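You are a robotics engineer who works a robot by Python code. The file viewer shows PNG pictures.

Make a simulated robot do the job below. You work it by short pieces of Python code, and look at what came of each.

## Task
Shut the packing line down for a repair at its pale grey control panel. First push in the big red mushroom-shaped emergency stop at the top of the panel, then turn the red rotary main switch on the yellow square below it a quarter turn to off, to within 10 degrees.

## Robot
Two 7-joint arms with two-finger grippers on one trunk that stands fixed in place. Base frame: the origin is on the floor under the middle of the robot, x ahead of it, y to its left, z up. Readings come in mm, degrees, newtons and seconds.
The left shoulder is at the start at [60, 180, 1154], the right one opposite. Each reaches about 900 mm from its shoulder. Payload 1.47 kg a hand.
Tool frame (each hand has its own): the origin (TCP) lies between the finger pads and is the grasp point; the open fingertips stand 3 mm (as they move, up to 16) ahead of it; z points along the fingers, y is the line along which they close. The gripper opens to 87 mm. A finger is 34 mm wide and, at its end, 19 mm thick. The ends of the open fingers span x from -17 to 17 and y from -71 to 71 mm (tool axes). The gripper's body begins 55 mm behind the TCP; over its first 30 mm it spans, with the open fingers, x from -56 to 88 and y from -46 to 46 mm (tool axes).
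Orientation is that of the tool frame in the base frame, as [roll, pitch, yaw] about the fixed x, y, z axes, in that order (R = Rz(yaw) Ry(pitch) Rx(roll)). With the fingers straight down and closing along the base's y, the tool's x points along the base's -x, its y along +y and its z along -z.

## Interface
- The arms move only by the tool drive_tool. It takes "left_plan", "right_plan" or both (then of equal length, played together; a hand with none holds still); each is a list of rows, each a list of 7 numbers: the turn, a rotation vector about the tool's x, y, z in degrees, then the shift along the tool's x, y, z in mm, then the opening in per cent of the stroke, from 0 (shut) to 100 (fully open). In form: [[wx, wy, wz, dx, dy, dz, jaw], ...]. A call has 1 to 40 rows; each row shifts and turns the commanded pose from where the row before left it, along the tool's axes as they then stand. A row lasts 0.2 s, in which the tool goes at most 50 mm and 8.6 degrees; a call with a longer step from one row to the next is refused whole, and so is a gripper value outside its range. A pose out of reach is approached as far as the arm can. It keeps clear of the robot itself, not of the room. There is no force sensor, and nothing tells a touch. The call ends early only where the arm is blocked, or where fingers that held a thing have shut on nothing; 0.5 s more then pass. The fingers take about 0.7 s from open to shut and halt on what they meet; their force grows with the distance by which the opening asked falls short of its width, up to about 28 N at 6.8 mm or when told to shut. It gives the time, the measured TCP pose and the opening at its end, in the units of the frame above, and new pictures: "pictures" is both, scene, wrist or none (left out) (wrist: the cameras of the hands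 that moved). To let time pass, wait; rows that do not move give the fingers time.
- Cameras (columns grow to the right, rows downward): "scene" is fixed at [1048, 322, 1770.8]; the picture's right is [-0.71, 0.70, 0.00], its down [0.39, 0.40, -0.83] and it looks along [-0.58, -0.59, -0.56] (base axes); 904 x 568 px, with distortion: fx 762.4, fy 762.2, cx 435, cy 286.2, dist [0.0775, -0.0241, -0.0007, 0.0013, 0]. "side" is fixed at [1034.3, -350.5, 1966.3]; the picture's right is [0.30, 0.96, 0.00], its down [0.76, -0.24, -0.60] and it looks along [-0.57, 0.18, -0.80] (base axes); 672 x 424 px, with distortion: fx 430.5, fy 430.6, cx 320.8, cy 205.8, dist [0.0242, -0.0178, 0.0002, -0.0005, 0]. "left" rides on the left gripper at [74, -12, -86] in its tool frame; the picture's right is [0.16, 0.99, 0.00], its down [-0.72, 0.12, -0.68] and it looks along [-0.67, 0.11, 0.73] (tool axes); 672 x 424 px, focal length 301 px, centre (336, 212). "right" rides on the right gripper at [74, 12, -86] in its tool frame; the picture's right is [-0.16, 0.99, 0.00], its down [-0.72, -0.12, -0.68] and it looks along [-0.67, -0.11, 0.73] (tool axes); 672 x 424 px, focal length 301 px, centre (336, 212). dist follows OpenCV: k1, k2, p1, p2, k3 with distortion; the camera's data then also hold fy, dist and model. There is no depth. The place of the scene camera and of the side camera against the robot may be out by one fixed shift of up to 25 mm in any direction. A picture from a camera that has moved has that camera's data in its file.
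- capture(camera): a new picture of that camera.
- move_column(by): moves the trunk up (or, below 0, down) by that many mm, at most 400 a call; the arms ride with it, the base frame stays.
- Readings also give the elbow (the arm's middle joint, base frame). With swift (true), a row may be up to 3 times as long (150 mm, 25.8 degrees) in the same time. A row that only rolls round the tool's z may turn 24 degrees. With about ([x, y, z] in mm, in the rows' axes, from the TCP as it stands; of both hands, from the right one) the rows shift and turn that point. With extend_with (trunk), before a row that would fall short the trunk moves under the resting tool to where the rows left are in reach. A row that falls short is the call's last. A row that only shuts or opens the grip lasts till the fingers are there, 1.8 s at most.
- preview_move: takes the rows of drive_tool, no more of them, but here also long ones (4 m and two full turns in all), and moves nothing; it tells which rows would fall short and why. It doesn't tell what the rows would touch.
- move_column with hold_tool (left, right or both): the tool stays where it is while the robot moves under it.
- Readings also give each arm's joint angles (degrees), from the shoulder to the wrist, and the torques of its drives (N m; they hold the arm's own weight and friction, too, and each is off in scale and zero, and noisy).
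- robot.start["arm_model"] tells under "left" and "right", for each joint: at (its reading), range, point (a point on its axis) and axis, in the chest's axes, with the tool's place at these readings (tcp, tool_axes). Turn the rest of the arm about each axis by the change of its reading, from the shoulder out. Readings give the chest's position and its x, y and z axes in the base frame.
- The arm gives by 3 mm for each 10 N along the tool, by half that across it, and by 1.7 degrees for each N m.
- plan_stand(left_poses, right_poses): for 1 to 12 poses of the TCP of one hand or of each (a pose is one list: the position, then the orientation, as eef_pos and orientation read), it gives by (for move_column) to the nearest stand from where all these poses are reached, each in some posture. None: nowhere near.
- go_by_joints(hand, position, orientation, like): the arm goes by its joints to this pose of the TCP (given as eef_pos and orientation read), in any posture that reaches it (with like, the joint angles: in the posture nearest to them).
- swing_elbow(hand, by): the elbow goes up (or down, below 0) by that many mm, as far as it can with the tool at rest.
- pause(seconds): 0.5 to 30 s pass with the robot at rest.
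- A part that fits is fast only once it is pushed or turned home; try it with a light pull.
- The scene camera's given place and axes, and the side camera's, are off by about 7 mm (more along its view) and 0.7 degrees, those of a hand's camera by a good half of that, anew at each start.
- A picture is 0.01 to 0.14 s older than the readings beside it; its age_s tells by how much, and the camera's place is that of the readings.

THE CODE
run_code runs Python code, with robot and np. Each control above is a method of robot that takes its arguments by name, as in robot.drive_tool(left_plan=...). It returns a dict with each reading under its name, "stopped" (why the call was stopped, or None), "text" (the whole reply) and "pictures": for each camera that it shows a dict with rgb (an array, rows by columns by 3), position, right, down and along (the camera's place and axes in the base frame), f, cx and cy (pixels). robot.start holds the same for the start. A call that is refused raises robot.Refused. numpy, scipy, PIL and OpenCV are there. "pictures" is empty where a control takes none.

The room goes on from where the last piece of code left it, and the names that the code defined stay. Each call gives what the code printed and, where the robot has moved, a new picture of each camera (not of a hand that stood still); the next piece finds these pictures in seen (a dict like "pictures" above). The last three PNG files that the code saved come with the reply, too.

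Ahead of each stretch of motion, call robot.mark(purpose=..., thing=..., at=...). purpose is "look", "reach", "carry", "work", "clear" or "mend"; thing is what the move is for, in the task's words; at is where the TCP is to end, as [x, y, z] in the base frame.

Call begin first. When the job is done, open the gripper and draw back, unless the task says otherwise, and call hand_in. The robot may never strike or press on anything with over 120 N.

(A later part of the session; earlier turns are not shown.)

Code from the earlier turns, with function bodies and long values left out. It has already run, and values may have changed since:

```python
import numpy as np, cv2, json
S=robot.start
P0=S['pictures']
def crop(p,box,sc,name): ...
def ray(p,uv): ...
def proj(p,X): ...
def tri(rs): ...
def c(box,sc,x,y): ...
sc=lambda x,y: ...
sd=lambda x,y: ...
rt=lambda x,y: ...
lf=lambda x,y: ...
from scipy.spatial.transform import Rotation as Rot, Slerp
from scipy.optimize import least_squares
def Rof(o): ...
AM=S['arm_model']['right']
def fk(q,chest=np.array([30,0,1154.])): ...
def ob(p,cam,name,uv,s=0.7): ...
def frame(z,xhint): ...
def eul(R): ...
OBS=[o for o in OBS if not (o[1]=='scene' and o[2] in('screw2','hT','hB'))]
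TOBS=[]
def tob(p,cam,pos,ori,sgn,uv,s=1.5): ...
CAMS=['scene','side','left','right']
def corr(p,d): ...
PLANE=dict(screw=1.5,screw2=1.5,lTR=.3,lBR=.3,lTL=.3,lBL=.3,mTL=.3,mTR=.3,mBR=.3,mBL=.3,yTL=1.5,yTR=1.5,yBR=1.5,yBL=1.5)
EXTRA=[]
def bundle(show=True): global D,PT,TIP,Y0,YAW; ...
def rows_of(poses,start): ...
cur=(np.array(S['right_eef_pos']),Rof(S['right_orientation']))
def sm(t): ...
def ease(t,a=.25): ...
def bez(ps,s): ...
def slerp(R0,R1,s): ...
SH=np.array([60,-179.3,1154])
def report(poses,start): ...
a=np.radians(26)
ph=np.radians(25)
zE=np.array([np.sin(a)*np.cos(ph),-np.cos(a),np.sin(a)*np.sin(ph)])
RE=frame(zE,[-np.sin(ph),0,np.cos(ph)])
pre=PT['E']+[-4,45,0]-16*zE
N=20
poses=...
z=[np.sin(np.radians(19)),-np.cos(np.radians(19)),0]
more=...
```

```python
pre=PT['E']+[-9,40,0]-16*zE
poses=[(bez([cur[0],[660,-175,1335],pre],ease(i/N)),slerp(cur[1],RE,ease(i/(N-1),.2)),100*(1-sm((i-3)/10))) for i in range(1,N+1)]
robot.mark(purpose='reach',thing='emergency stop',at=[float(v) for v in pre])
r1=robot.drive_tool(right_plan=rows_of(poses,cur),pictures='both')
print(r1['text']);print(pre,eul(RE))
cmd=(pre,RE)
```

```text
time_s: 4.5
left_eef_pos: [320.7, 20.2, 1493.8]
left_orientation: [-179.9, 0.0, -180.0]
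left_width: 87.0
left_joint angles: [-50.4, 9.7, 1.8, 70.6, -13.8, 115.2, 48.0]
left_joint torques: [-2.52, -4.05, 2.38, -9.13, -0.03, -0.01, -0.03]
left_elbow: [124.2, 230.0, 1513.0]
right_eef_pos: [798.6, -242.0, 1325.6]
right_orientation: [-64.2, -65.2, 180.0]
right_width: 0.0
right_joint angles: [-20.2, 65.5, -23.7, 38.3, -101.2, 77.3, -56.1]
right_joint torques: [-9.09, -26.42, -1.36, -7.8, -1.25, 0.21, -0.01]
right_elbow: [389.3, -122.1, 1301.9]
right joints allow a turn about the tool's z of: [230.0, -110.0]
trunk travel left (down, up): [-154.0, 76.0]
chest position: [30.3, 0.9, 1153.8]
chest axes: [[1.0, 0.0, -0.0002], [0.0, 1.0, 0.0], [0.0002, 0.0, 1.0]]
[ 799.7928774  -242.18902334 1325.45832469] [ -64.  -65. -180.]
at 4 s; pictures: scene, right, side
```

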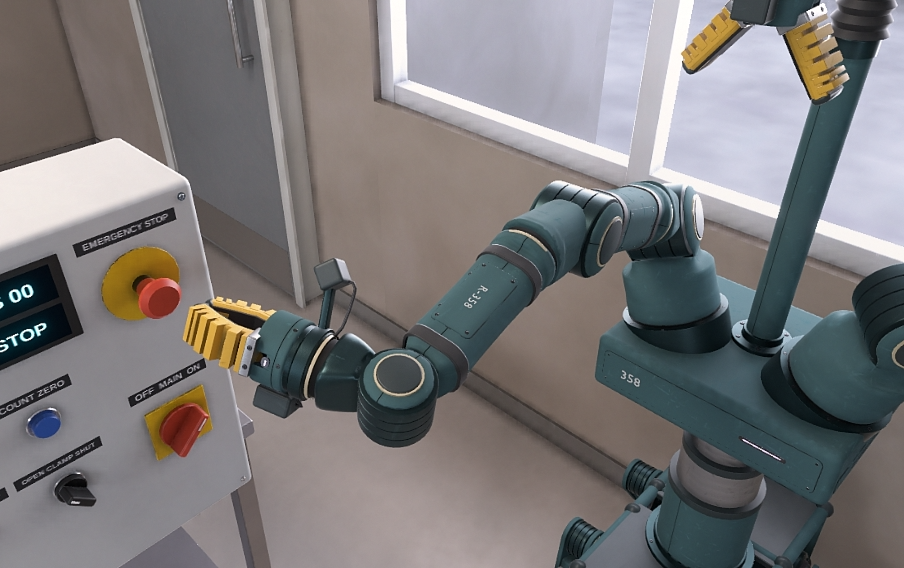

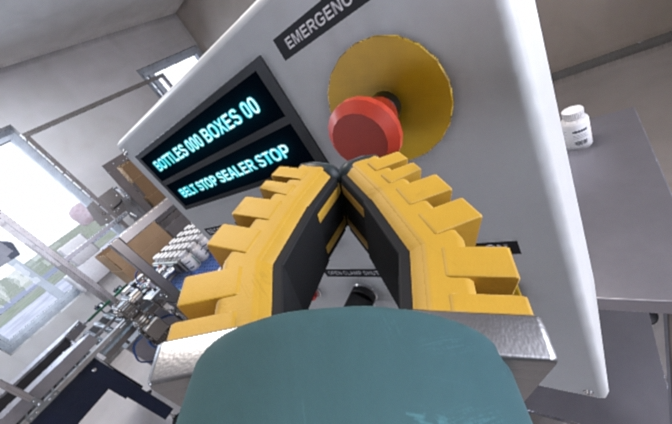

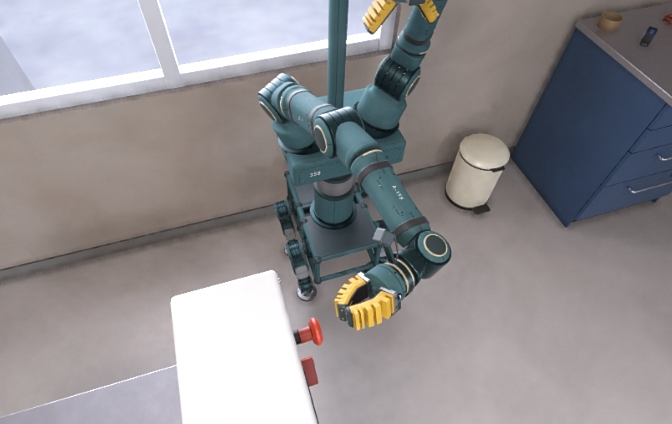

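```python
P1=dict(seen)
print({k:v for k,v in P1['right'].items() if k!='rgb'})
crop(P1['right'],(240,0,480,220),5,'a.png')
crop(P1['scene'],(120,260,300,400),7,'b.png')
crop(P1['side'],(280,255,420,365),9,'c.png')
pr=corr(P1['right'],D['right'])
for k in PT: print(k,proj(pr,PT[k]).round(1))
```

```text
{'position': array([ 723.2, -167.6, 1371.7]), 'right': array([-0.74  , -0.4303, -0.5169]), 'down': array([ 0.1304,  0.6622, -0.7379]), 'along': array([ 0.6599, -0.6134, -0.434 ]), 'f': 300.8, 'cx': 336.0, 'cy': 212.0, 'age_s': 0.031}
E [[351.1 135.3]]
dTR [[250.2  49. ]]
hB [[455.3 335.1]]
hT [[487.8 314.2]]
lBL [[274.4  53.8]]
lBR [[416.4 -57.6]]
lTL [[261.   33.6]]
lTR [[403.3 -94.2]]
mBL [[404.2 253.8]]
mBR [[517.1 248.1]]
mTL [[397.4 243.2]]
mTR [[511.8 234.4]]
screw [[ 417.7 -143.2]]
screw2 [[586.1 387.8]]
yBL [[449.8 314. ]]
yBR [[530.5 321. ]]
yTL [[423.1 268.8]]
yTR [[509.1 267.9]]
at 4 s; pictures: a.png, b.png, c.png
```

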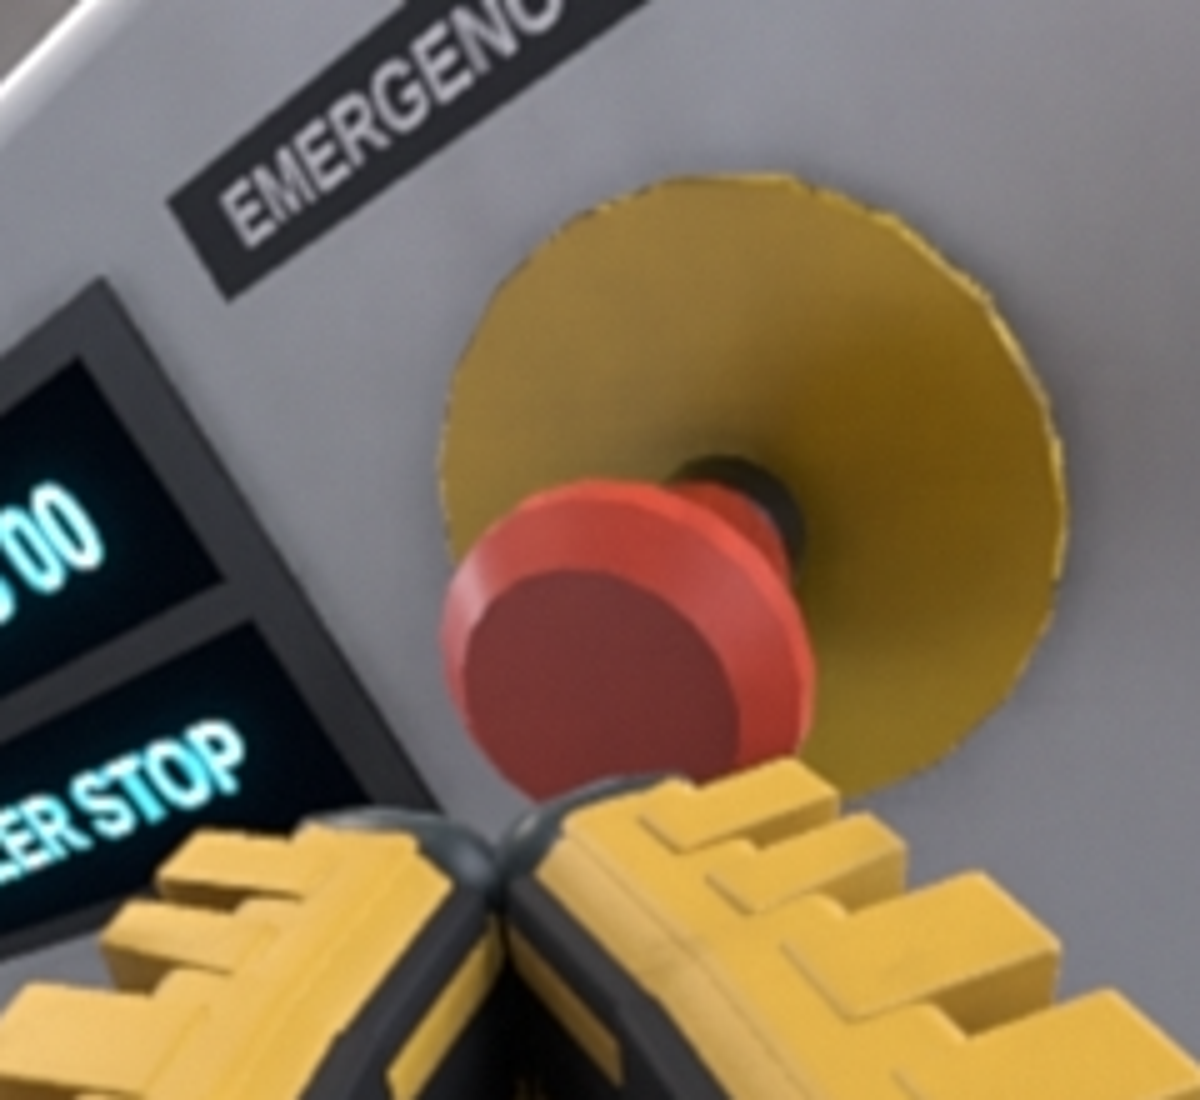

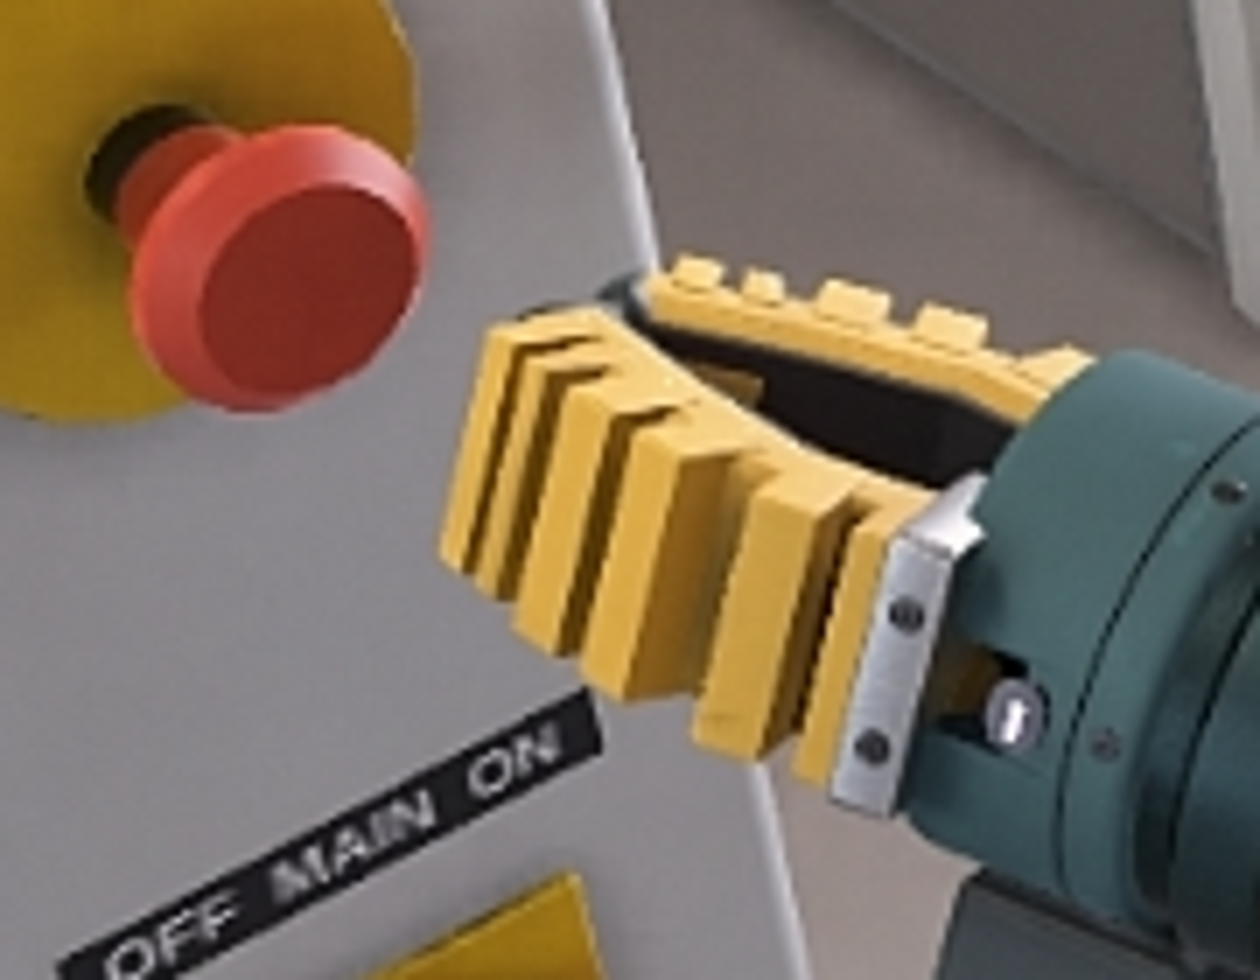

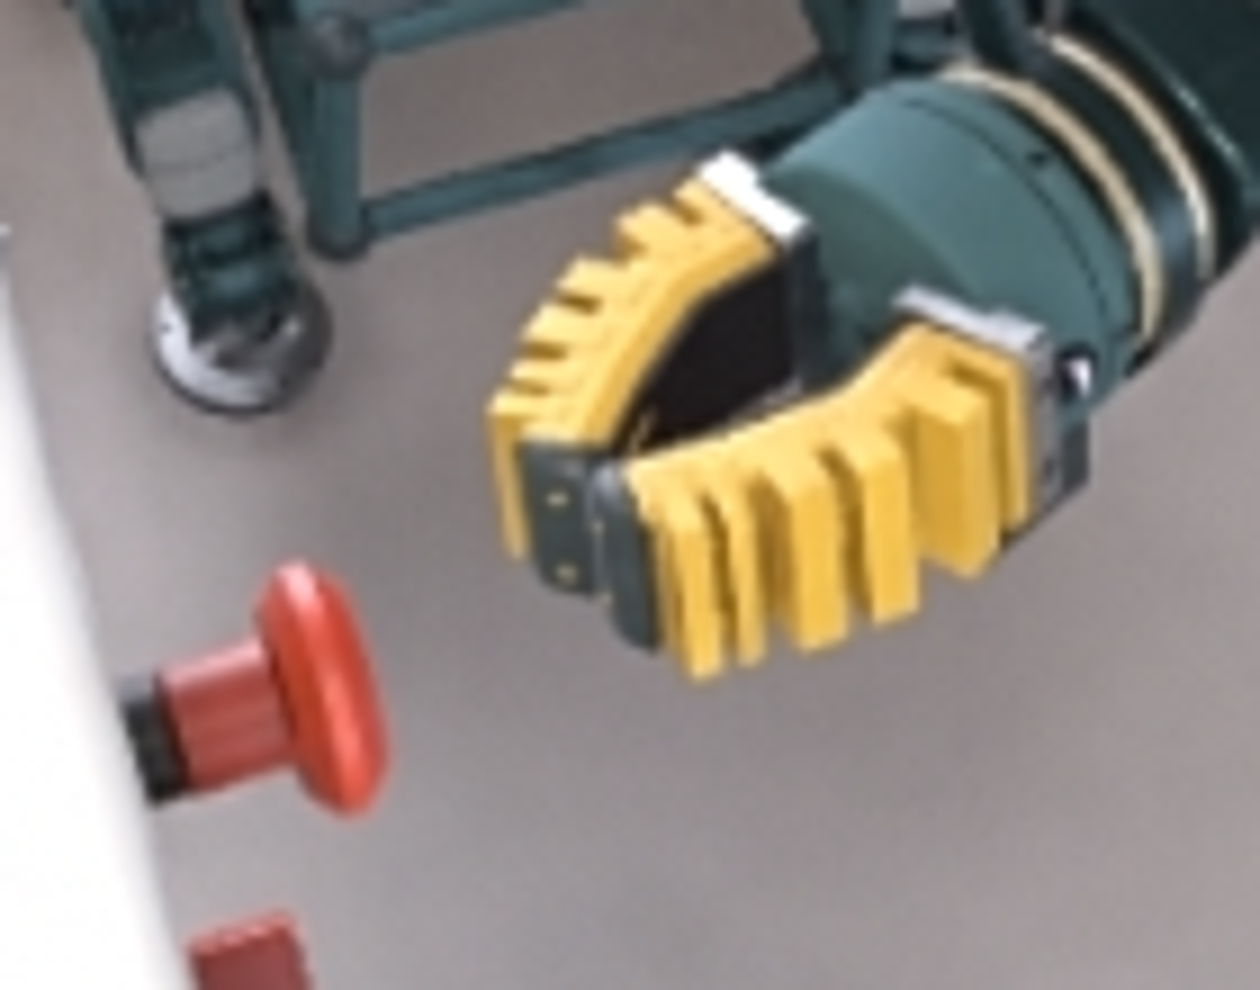

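```python
for n,xy in dict(E=(604,700),lTL=(165,203),lBL=(228,302),dTR=(102,276)).items(): ob(P1['right'],'right',n,c((240,0),5,*xy))
ob(P1['right'],'right','screw2',(590,392),1.2);ob(P1['right'],'right','mTR',(516.5,240.5),1.2);ob(P1['right'],'right','mBR',(521.5,253.5),1.2)
for n,(a_,b_,c_) in dict(f0=((497,868),(590,465),(608,305)),fp=((793,757),(490,402),(684,256)),fm=((197,831),(672,527),(490,327))).items():
    ob(P1['right'],'right',n,c((240,0),5,*a_),1.5);ob(P1['side'],'side',n,c((280,255),9,*b_),1);ob(P1['scene'],'scene',n,c((120,260),7,*c_),1)
p1=np.array(r1['right_eef_pos']);R1=Rof(r1['right_orientation'])
def ex1(D,PT,n,t,y0):
    f0,fp,fm=[R1.T@(PT[k]-p1) for k in('f0','fp','fm')]
    return [f0[1]/1,(fp[1]+fm[1])/2/.8,(fp[0]-fm[0])/.4,(fp[2]-fm[2])/.5,((fp[0]+fm[0])/2-16.5)/1.2]
EXTRA.append(ex1)
bundle()
for k in('f0','fp','fm','E'): print(k,(R1.T@(PT[k]-p1)).round(1))
```

```text
cost 20.49609831639212 76 shift [ 8.7 -9.3 -9. ] tip [-13.7  62.8   2.6] yaw -7380.26 0.42 y0 -339.4
scene [-10.02   8.49   6.5   -0.66   0.21   0.69]
side [-8.56 16.48 -7.21 -0.04 -0.34  0.1 ]
left [-0.98  0.03 -1.11 -0.02 -0.09  0.08]
right [-2.8  -3.82 -1.18  0.2   0.16 -0.3 ]
E [ 815.  -298.2 1328.7] [1.2 1.7 1. ]
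dTR [ 880.2 -339.4 1393.4] [1.4 1.7 1. ]
f0 [ 796.  -249.  1338.1] [1.3 1.7 1.2]
fm [ 814.9 -242.4 1350.5] [1.3 1.6 0.9]
fp [ 777.5 -262.2 1333.2] [1.1 1.7 0.9]
hB [ 833.  -309.2 1117.6] [1.5 1.8 2. ]
hT [ 796.  -309.  1154.7] [1.4 1.8 1.7]
lBL [ 864.8 -340.  1382.2] [1.3 1.7 1. ]
lBR [ 765.7 -339.6 1382.2] [1.3 1.6 1. ]
lTL [ 865.3 -340.1 1395.5] [1.3 1.7 1. ]
lTR [ 765.8 -339.6 1395.5] [1.3 1.6 1. ]
mBL [ 860.5 -339.9 1192.3] [1.5 1.8 1.4]
mBR [ 770.9 -339.6 1192.3] [1.2 1.6 1.4]
mTL [ 860.8 -339.9 1206.1] [1.5 1.8 1.4]
mTR [ 771.  -339.6 1206.1] [1.2 1.6 1.4]
screw [ 755.4 -340.4 1403.5] [1.2 1.6 1.1]
screw2 [ 755.4 -340.9  993.4] [1.2 1.6 2.4]
yBL [ 849.4 -341.1 1100.8] [1.4 1.8 1.8]
yBR [ 779.6 -340.7 1100.7] [1.3 1.6 1.8]
yTL [ 849.5 -341.1 1170.5] [1.4 1.8 1.5]
yTR [ 779.6 -340.8 1170.5] [1.3 1.6 1.5]
big [('scene', 'f0', array([0.3, 2. ]))]
f0 [12.5  0.5  7.5]
fp [15.7 23.2 11.2]
fm [ 15.8 -22.5  11.3]
E [-4.1  9.9 57.6]
at 4 s; pictures: none, as the robot has not moved
```

```python
EXTRA.append(lambda D,PT,n,t,y0:[(n[1]-1)*100,n[0]/.03])
bundle()
for k in('f0','fp','fm','E'): print(k,(R1.T@(PT[k]-p1)).round(1))
E=PT['E'].copy()
touch=E-RE@np.array([0,15,14.5])
print(touch)
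way=[bez([cmd[0],touch+[0,14,0],touch+[0,3,0]],s) for s in (.2,.5,.8,1)]+[touch+[0,-d,0] for d in (2,7,11,15,18)]
poses=[(p,RE,0) for p in way]
rows=report(poses,cmd)
```

```text
cost 21.468290346400202 78 shift [ 8.4 -9.1 -9.4] tip [-13.7  62.8   2.5] yaw 0.07 0.41 y0 -340.7
scene [-9.29  8.74  6.39 -0.65  0.17  0.64]
side [-8.64 16.61 -6.79 -0.02 -0.3   0.04]
left [-0.98  0.06 -0.96  0.01 -0.1   0.09]
right [-2.82 -3.66 -0.89  0.18  0.24 -0.25]
E [ 814.9 -298.1 1328.3] [1.2 1.7 1. ]
dTR [ 880.2 -339.6 1392.9] [1.4 1.7 1. ]
f0 [ 795.8 -248.8 1337.9] [1.3 1.7 1.2]
fm [ 814.7 -242.2 1350.3] [1.3 1.6 0.9]
fp [ 777.4 -261.9 1333. ] [1.1 1.7 1. ]
hB [ 833.3 -308.  1118.5] [1.5 1.8 1.9]
hT [ 796.3 -308.  1155.3] [1.4 1.8 1.7]
lBL [ 864.8 -340.3 1381.7] [1.4 1.7 1. ]
lBR [ 765.6 -340.3 1381.7] [1.3 1.6 1. ]
lTL [ 865.3 -340.3 1395. ] [1.4 1.7 1. ]
lTR [ 765.7 -340.3 1395. ] [1.3 1.6 1. ]
mBL [ 860.4 -340.3 1191.4] [1.5 1.8 1.4]
mBR [ 770.8 -340.3 1191.4] [1.2 1.6 1.4]
mTL [ 860.6 -340.3 1205.2] [1.5 1.8 1.4]
mTR [ 770.9 -340.3 1205.2] [1.2 1.6 1.4]
screw [ 755.5 -339.5 1403.7] [1.2 1.6 1.1]
screw2 [ 755.5 -339.6  994.3] [1.2 1.6 2.4]
yBL [ 849.9 -339.1 1101.9] [1.5 1.8 1.8]
yBR [ 780.1 -339.1 1101.9] [1.3 1.6 1.8]
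yTL [ 850.  -339.2 1171.6] [1.5 1.8 1.5]
yTR [ 780.1 -339.2 1171.6] [1.3 1.6 1.5]
big []
f0 [12.3  0.6  7.3]
fp [15.6 23.2 10.9]
fm [ 15.6 -22.4  11. ]
E [-4.4 10.1 57.5]
[ 821.36568602 -278.53215525 1331.33032751]
[ 807.6 -250.7 1327.6] reach 693 turn 0.0 step 11.7 0
[ 816.  -261.7 1329.9] reach 700 turn 0.0 step 14.1 0
[ 820.5 -270.7 1331.1] reach 703 turn 0.0 step 10.1 0
[ 821.4 -275.5 1331.3] reach 704 turn 0.0 step 4.9 0
[ 821.4 -280.5 1331.3] reach 703 turn 0.0 step 5.0 0
[ 821.4 -285.5 1331.3] reach 703 turn 0.0 step 5.0 0
[ 821.4 -289.5 1331.3] reach 702 turn 0.0 step 4.0 0
[ 821.4 -293.5 1331.3] reach 702 turn 0.0 step 4.0 0
[ 821.4 -296.5 1331.3] reach 702 turn 0.0 step 3.0 0
every row is in reach
at 4 s; pictures: scene, side
```

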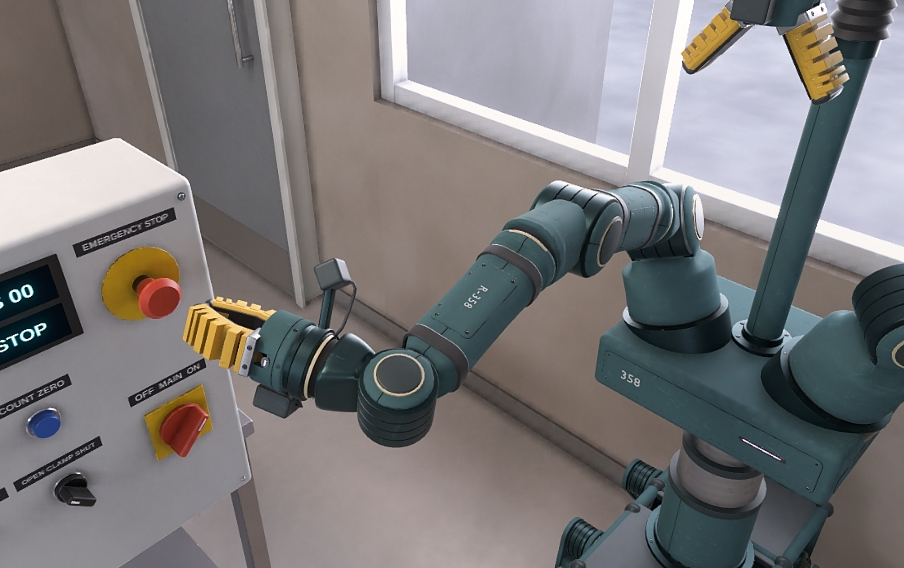

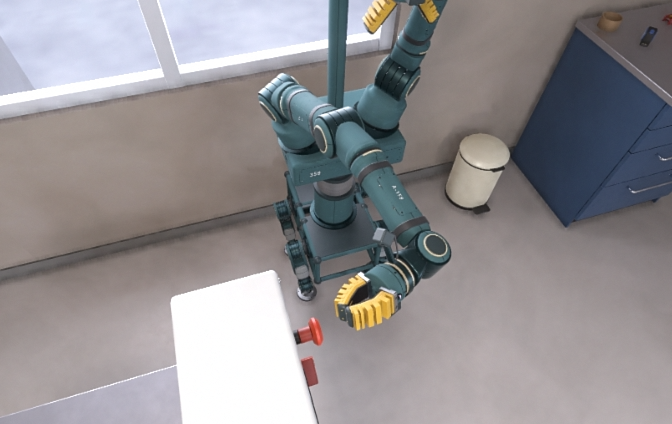

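```python
a=np.radians(30)
zE2=np.array([np.sin(a)*np.cos(ph),-np.cos(a),np.sin(a)*np.sin(ph)])
RE2=frame(zE2,[-np.sin(ph),0,np.cos(ph)])
touch=E-RE2@np.array([0,15,15])
way=[bez([cmd[0],touch+[0,14,0],touch+[0,3,0]],s) for s in (.2,.5,.8,1)]+[touch+[0,-d,0] for d in (2,7,11,15,18)]
poses=[(p,slerp(RE,RE2,min(1,(i+1)/3)),0) for i,p in enumerate(way)]
rows=report(poses,cmd)
robot.mark(purpose='work',thing='emergency stop',at=[float(v) for v in way[-1]])
r2=robot.drive_tool(right_plan=rows,pictures='both')
print(r2['text']);cmd=(way[-1],RE2);print(touch,cmd[0],eul(RE2))
P2=r2['pictures'];print(P2.keys())
crop(P2['scene'],(90,240,270,380),7,'b.png')
crop(P2['side'] if 'side' in P2 else robot.capture(camera='side')['pictures']['side'],(280,255,420,365),9,'c.png')
```

```text
[ 807.  -250.4 1327.3] reach 688 turn 1.3 step 11.1 0
[ 814.9 -261.  1329.3] reach 690 turn 1.3 step 13.4 0
[ 819.1 -269.8 1330.4] reach 690 turn 1.3 step 9.8 0
[ 819.9 -274.6 1330.6] reach 690 turn 0.0 step 4.9 0
[ 819.9 -279.6 1330.6] reach 689 turn 0.0 step 5.0 0
[ 819.9 -284.6 1330.6] reach 689 turn 0.0 step 5.0 0
[ 819.9 -288.6 1330.6] reach 689 turn 0.0 step 4.0 0
[ 819.9 -292.6 1330.6] reach 688 turn 0.0 step 4.0 0
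[ 819.9 -295.6 1330.6] reach 688 turn 0.0 step 3.0 0
every row is in reach
time_s: 6.6
left_eef_pos: [320.5, 24.1, 1495.8]
left_orientation: [-179.8, 0.0, -180.0]
left_width: 87.0
left_joint angles: [-50.4, 9.7, 1.8, 70.6, -13.8, 115.2, 48.0]
left_joint torques: [-2.6, -4.06, 2.51, -9.3, 0.0, 0.0, -0.04]
left_elbow: [124.2, 230.0, 1513.0]
right_eef_pos: [819.4, -284.4, 1331.5]
right_orientation: [-60.3, -65.0, -179.4]
right_width: 0.0
right_joint angles: [-16.3, 64.7, -25.2, 37.1, -103.4, 68.8, -54.5]
right_joint torques: [3.25, -29.97, -4.23, -7.88, -0.07, 1.47, -0.11]
right_elbow: [392.9, -147.5, 1299.5]
right joints allow a turn about the tool's z of: [230.0, -110.0]
trunk travel left (down, up): [-154.0, 76.0]
chest position: [29.5, 2.8, 1154.9]
chest axes: [[1.0, 0.0001, 0.0001], [-0.0001, 1.0, -0.002], [-0.0001, 0.002, 1.0]]
[ 819.88373864 -277.64985507 1330.6392841 ] [ 819.88373864 -295.64985507 1330.6392841 ] [-60. -65. 180.]
dict_keys(['scene', 'right'])
at 7 s; pictures: scene, right, side, b.png, c.png
```

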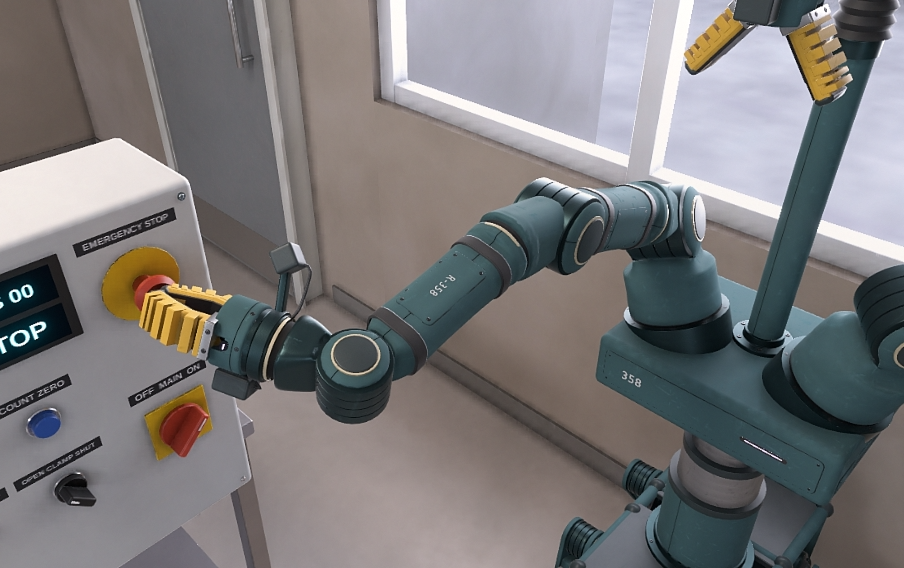

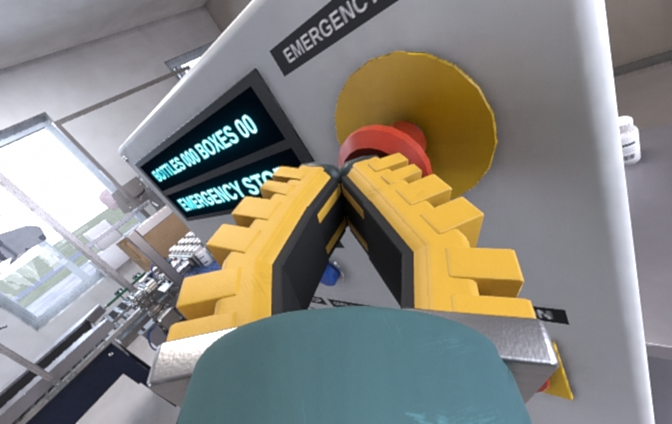

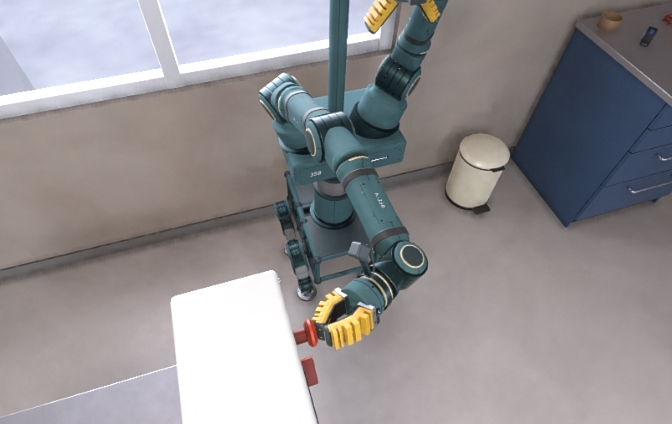

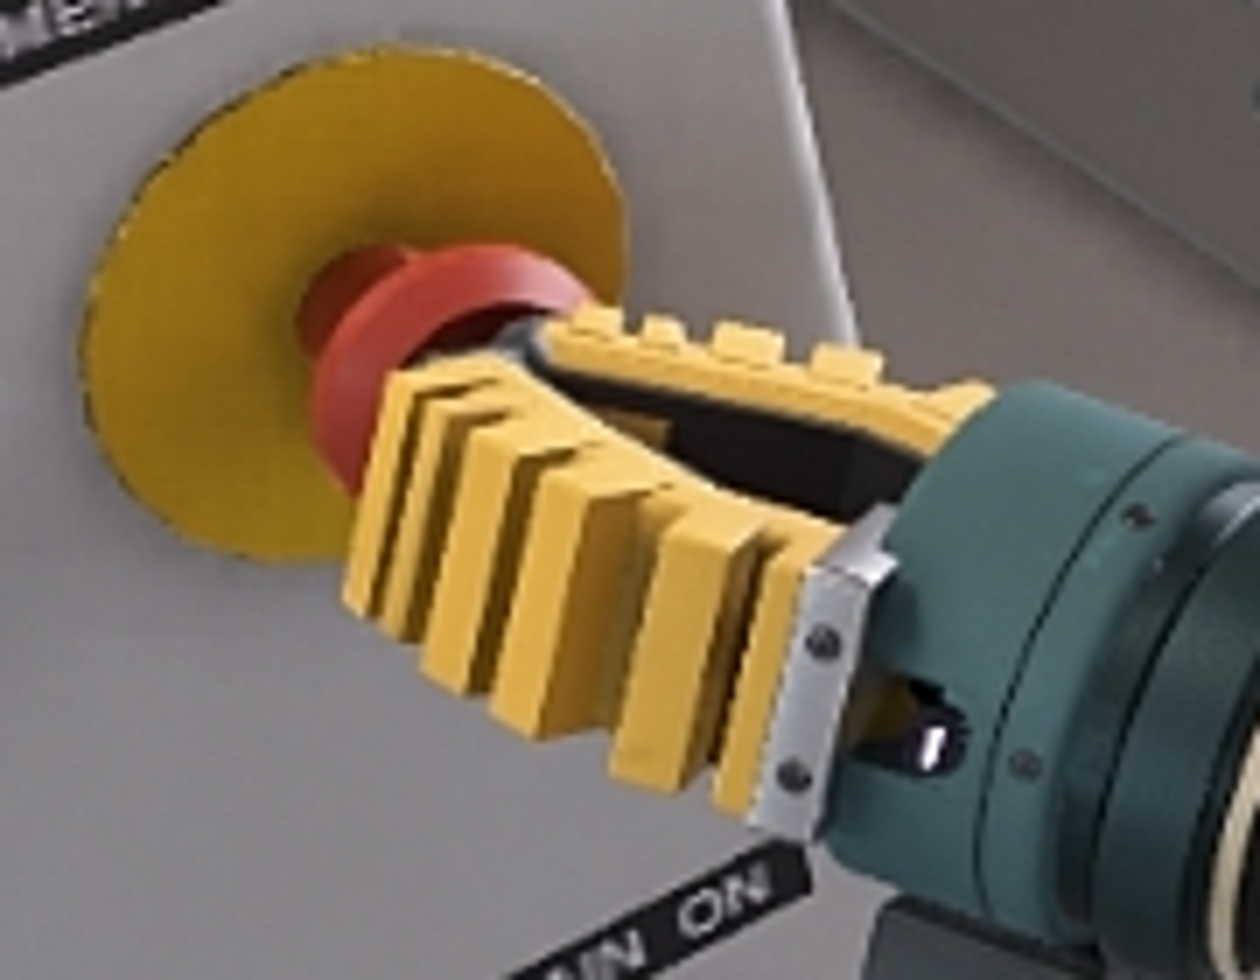

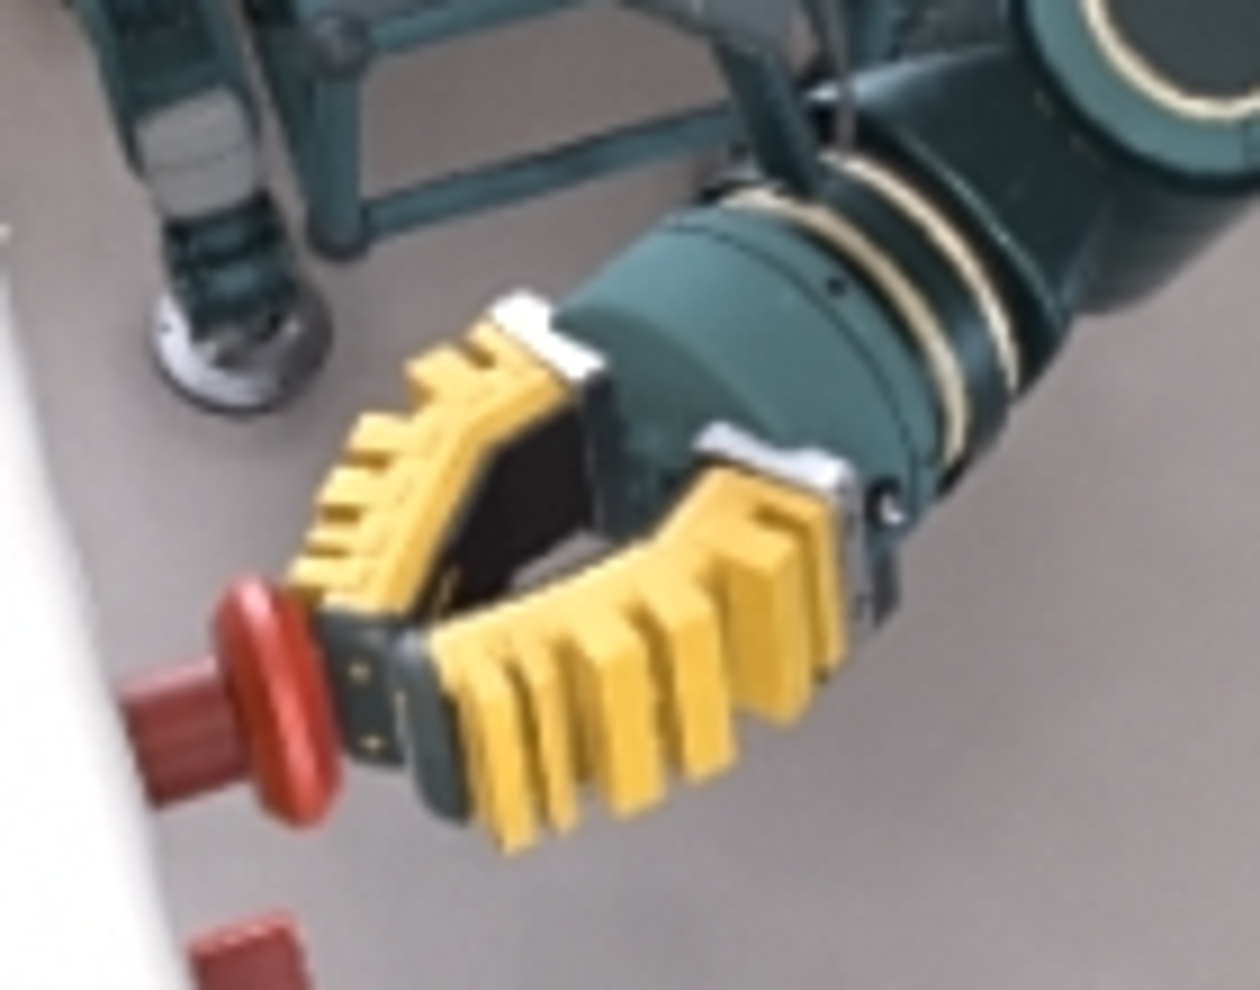

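```python
C=(PT['hT']+PT['hB'])/2
A=np.radians(18);zS=np.array([np.sin(A),-np.cos(A),0])
def RS(th): # th: pointer angle from up, + toward +x (OFF side)
    return frame(zS,[np.sin(np.radians(th)),0,np.cos(np.radians(th))])
grasp=C+[0,-9,0]-9*zS
preS=grasp-40*zS
p0=cmd[0]
out=[(p0+[0,7,0],RE2,0),(p0+[-1,19,0],RE2,0),(p0+[-4,32,-4],RE2,0)]
q0=out[-1][0];M=9
ss=[.09,.21,.35,.5,.65,.79,.9,.97,1]
down=[(bez([q0,q0+[-10,22,-35],preS+[-6,22,45],preS],s),slerp(RE2,RS(-45),s),45*sm((i+1)/6) if i>0 else 0) for i,s in enumerate(ss)]
down=[(p,R,(0 if j<1 else max(j,16))) for p,R,j in down]
rows=report(out+down,cmd)
robot.mark(purpose='reach',thing='main switch',at=[float(v) for v in preS])
r3=robot.drive_tool(right_plan=rows,pictures='both')
print(r3['text']);cmd=(preS,RS(-45));print(preS,eul(RS(-45)))
```

```text
[ 819.9 -288.6 1330.6] reach 689 turn 0.0 step 7.0 0
[ 818.9 -276.6 1330.6] reach 689 turn 0.0 step 12.0 0
[ 815.9 -263.6 1326.6] reach 687 turn 0.0 step 13.9 0
[ 813.1 -258.4 1315.5] reach 686 turn 2.3 step 12.6 0
[ 809.5 -253.5 1296. ] reach 685 turn 3.1 step 20.4 16
[ 805.4 -250.5 1268.4] reach 682 turn 3.6 step 28.0 22
[ 801.8 -250.5 1235.5] reach 680 turn 3.9 step 33.1 33
[ 799.2 -253.5 1202. ] reach 680 turn 3.9 step 33.8 42
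[ 798.1 -258.7 1172.5] reach 681 turn 3.6 step 29.9 45
[ 798.4 -264.3 1152.2] reach 684 turn 2.8 step 21.1 45
[ 799.2 -268.5 1141.1] reach 686 turn 1.8 step 11.9 45
[ 799.6 -270.4 1136.9] reach 687 turn 0.8 step 4.7 45
every row is in reach
time_s: 9.3
left_eef_pos: [321.4, 19.7, 1494.4]
left_orientation: [-179.9, 0.0, -180.0]
left_width: 87.0
left_joint angles: [-50.4, 9.6, 1.8, 70.8, -13.8, 115.0, 48.0]
left_joint torques: [-2.45, -4.04, 2.32, -8.96, 0.01, 0.0, -0.03]
left_elbow: [119.6, 229.5, 1512.7]
right_eef_pos: [799.3, -269.4, 1137.5]
right_orientation: [-90.0, -46.7, -162.2]
right_width: 38.0
right_joint angles: [-12.6, 76.5, -18.6, 38.4, -95.4, 81.1, -24.9]
right_joint torques: [-9.68, -27.35, -1.3, -7.95, -1.15, 0.37, -0.12]
right_elbow: [416.1, -133.6, 1223.0]
right joints allow a turn about the tool's z of: [190.0, -140.0]
trunk travel left (down, up): [-154.0, 76.0]
chest position: [31.0, -0.7, 1154.7]
chest axes: [[1.0, 0.0, 0.0], [0.0, 1.0, 0.0], [0.0, 0.0, 1.0]]
[ 799.64717145 -270.39125459 1136.89405363] [ -90.         -46.4369994 -162.       ]
at 9 s; pictures: scene, right, side
```

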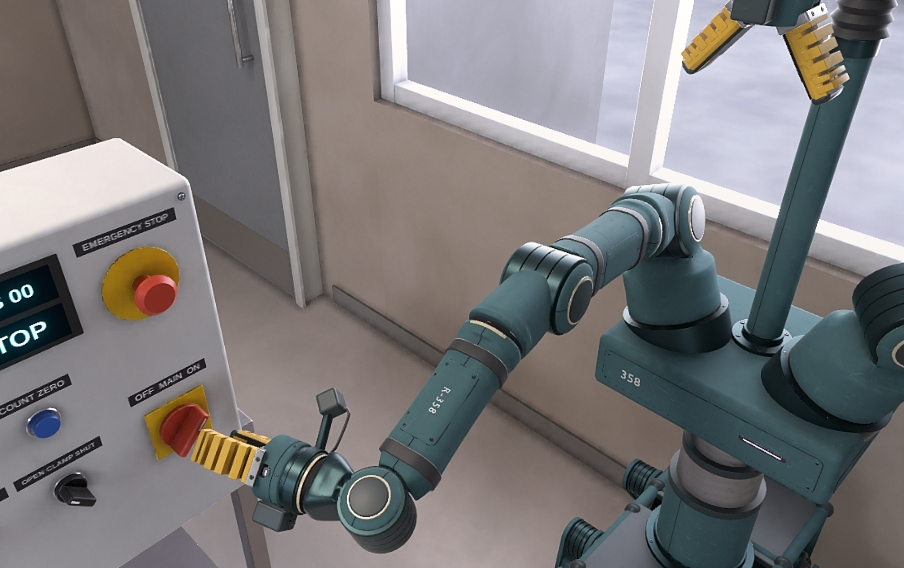

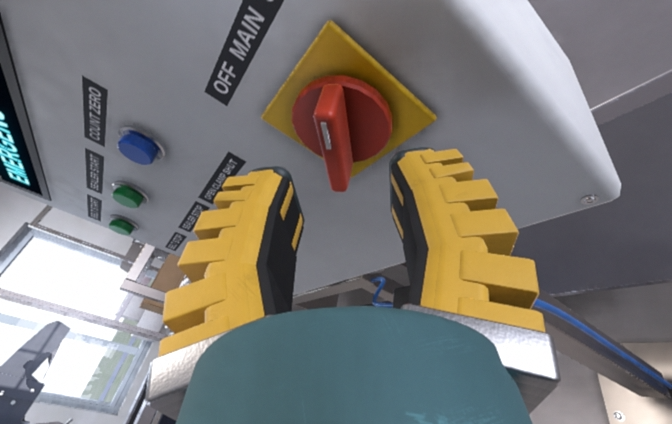

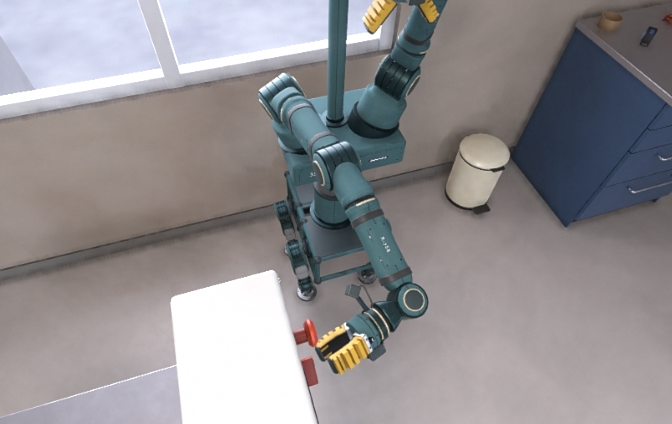

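```python
P3=dict(seen)
crop(P3['right'],(195,0,475,220),5,'a.png')
crop(P3['scene'],(130,370,290,500),8,'b.png')
crop(P3['side'],(285,300,405,400),10,'c.png')
pr=corr(P3['right'],D['right'])
for k in PT: print(k,proj(pr,PT[k]).round(1))
```

```text
E [[-401.6 -281.3]]
dTR [[-331.1 -195.9]]
f0 [[-2255.5  -977.6]]
fm [[-1968.6  -637.8]]
fp [[-2717.7 -1676.4]]
hB [[340.2 193.5]]
hT [[323.8 117.4]]
lBL [[-318.8 -223.8]]
lBR [[-1439.7 -1776.4]]
lTL [[-388.5 -266.1]]
lTR [[-2040.3 -2368. ]]
mBL [[225.  108.4]]
mBR [[301.6 -37.9]]
mTL [[201.9  94.1]]
mTR [[268.1 -69.3]]
screw [[-4794.7 -5526.9]]
screw2 [[589.2 200. ]]
yBL [[353.  178.4]]
yBR [[438.6 120.2]]
yTL [[261.8 119.1]]
yTR [[329.6  22.8]]
at 9 s; pictures: a.png, b.png, c.png
```

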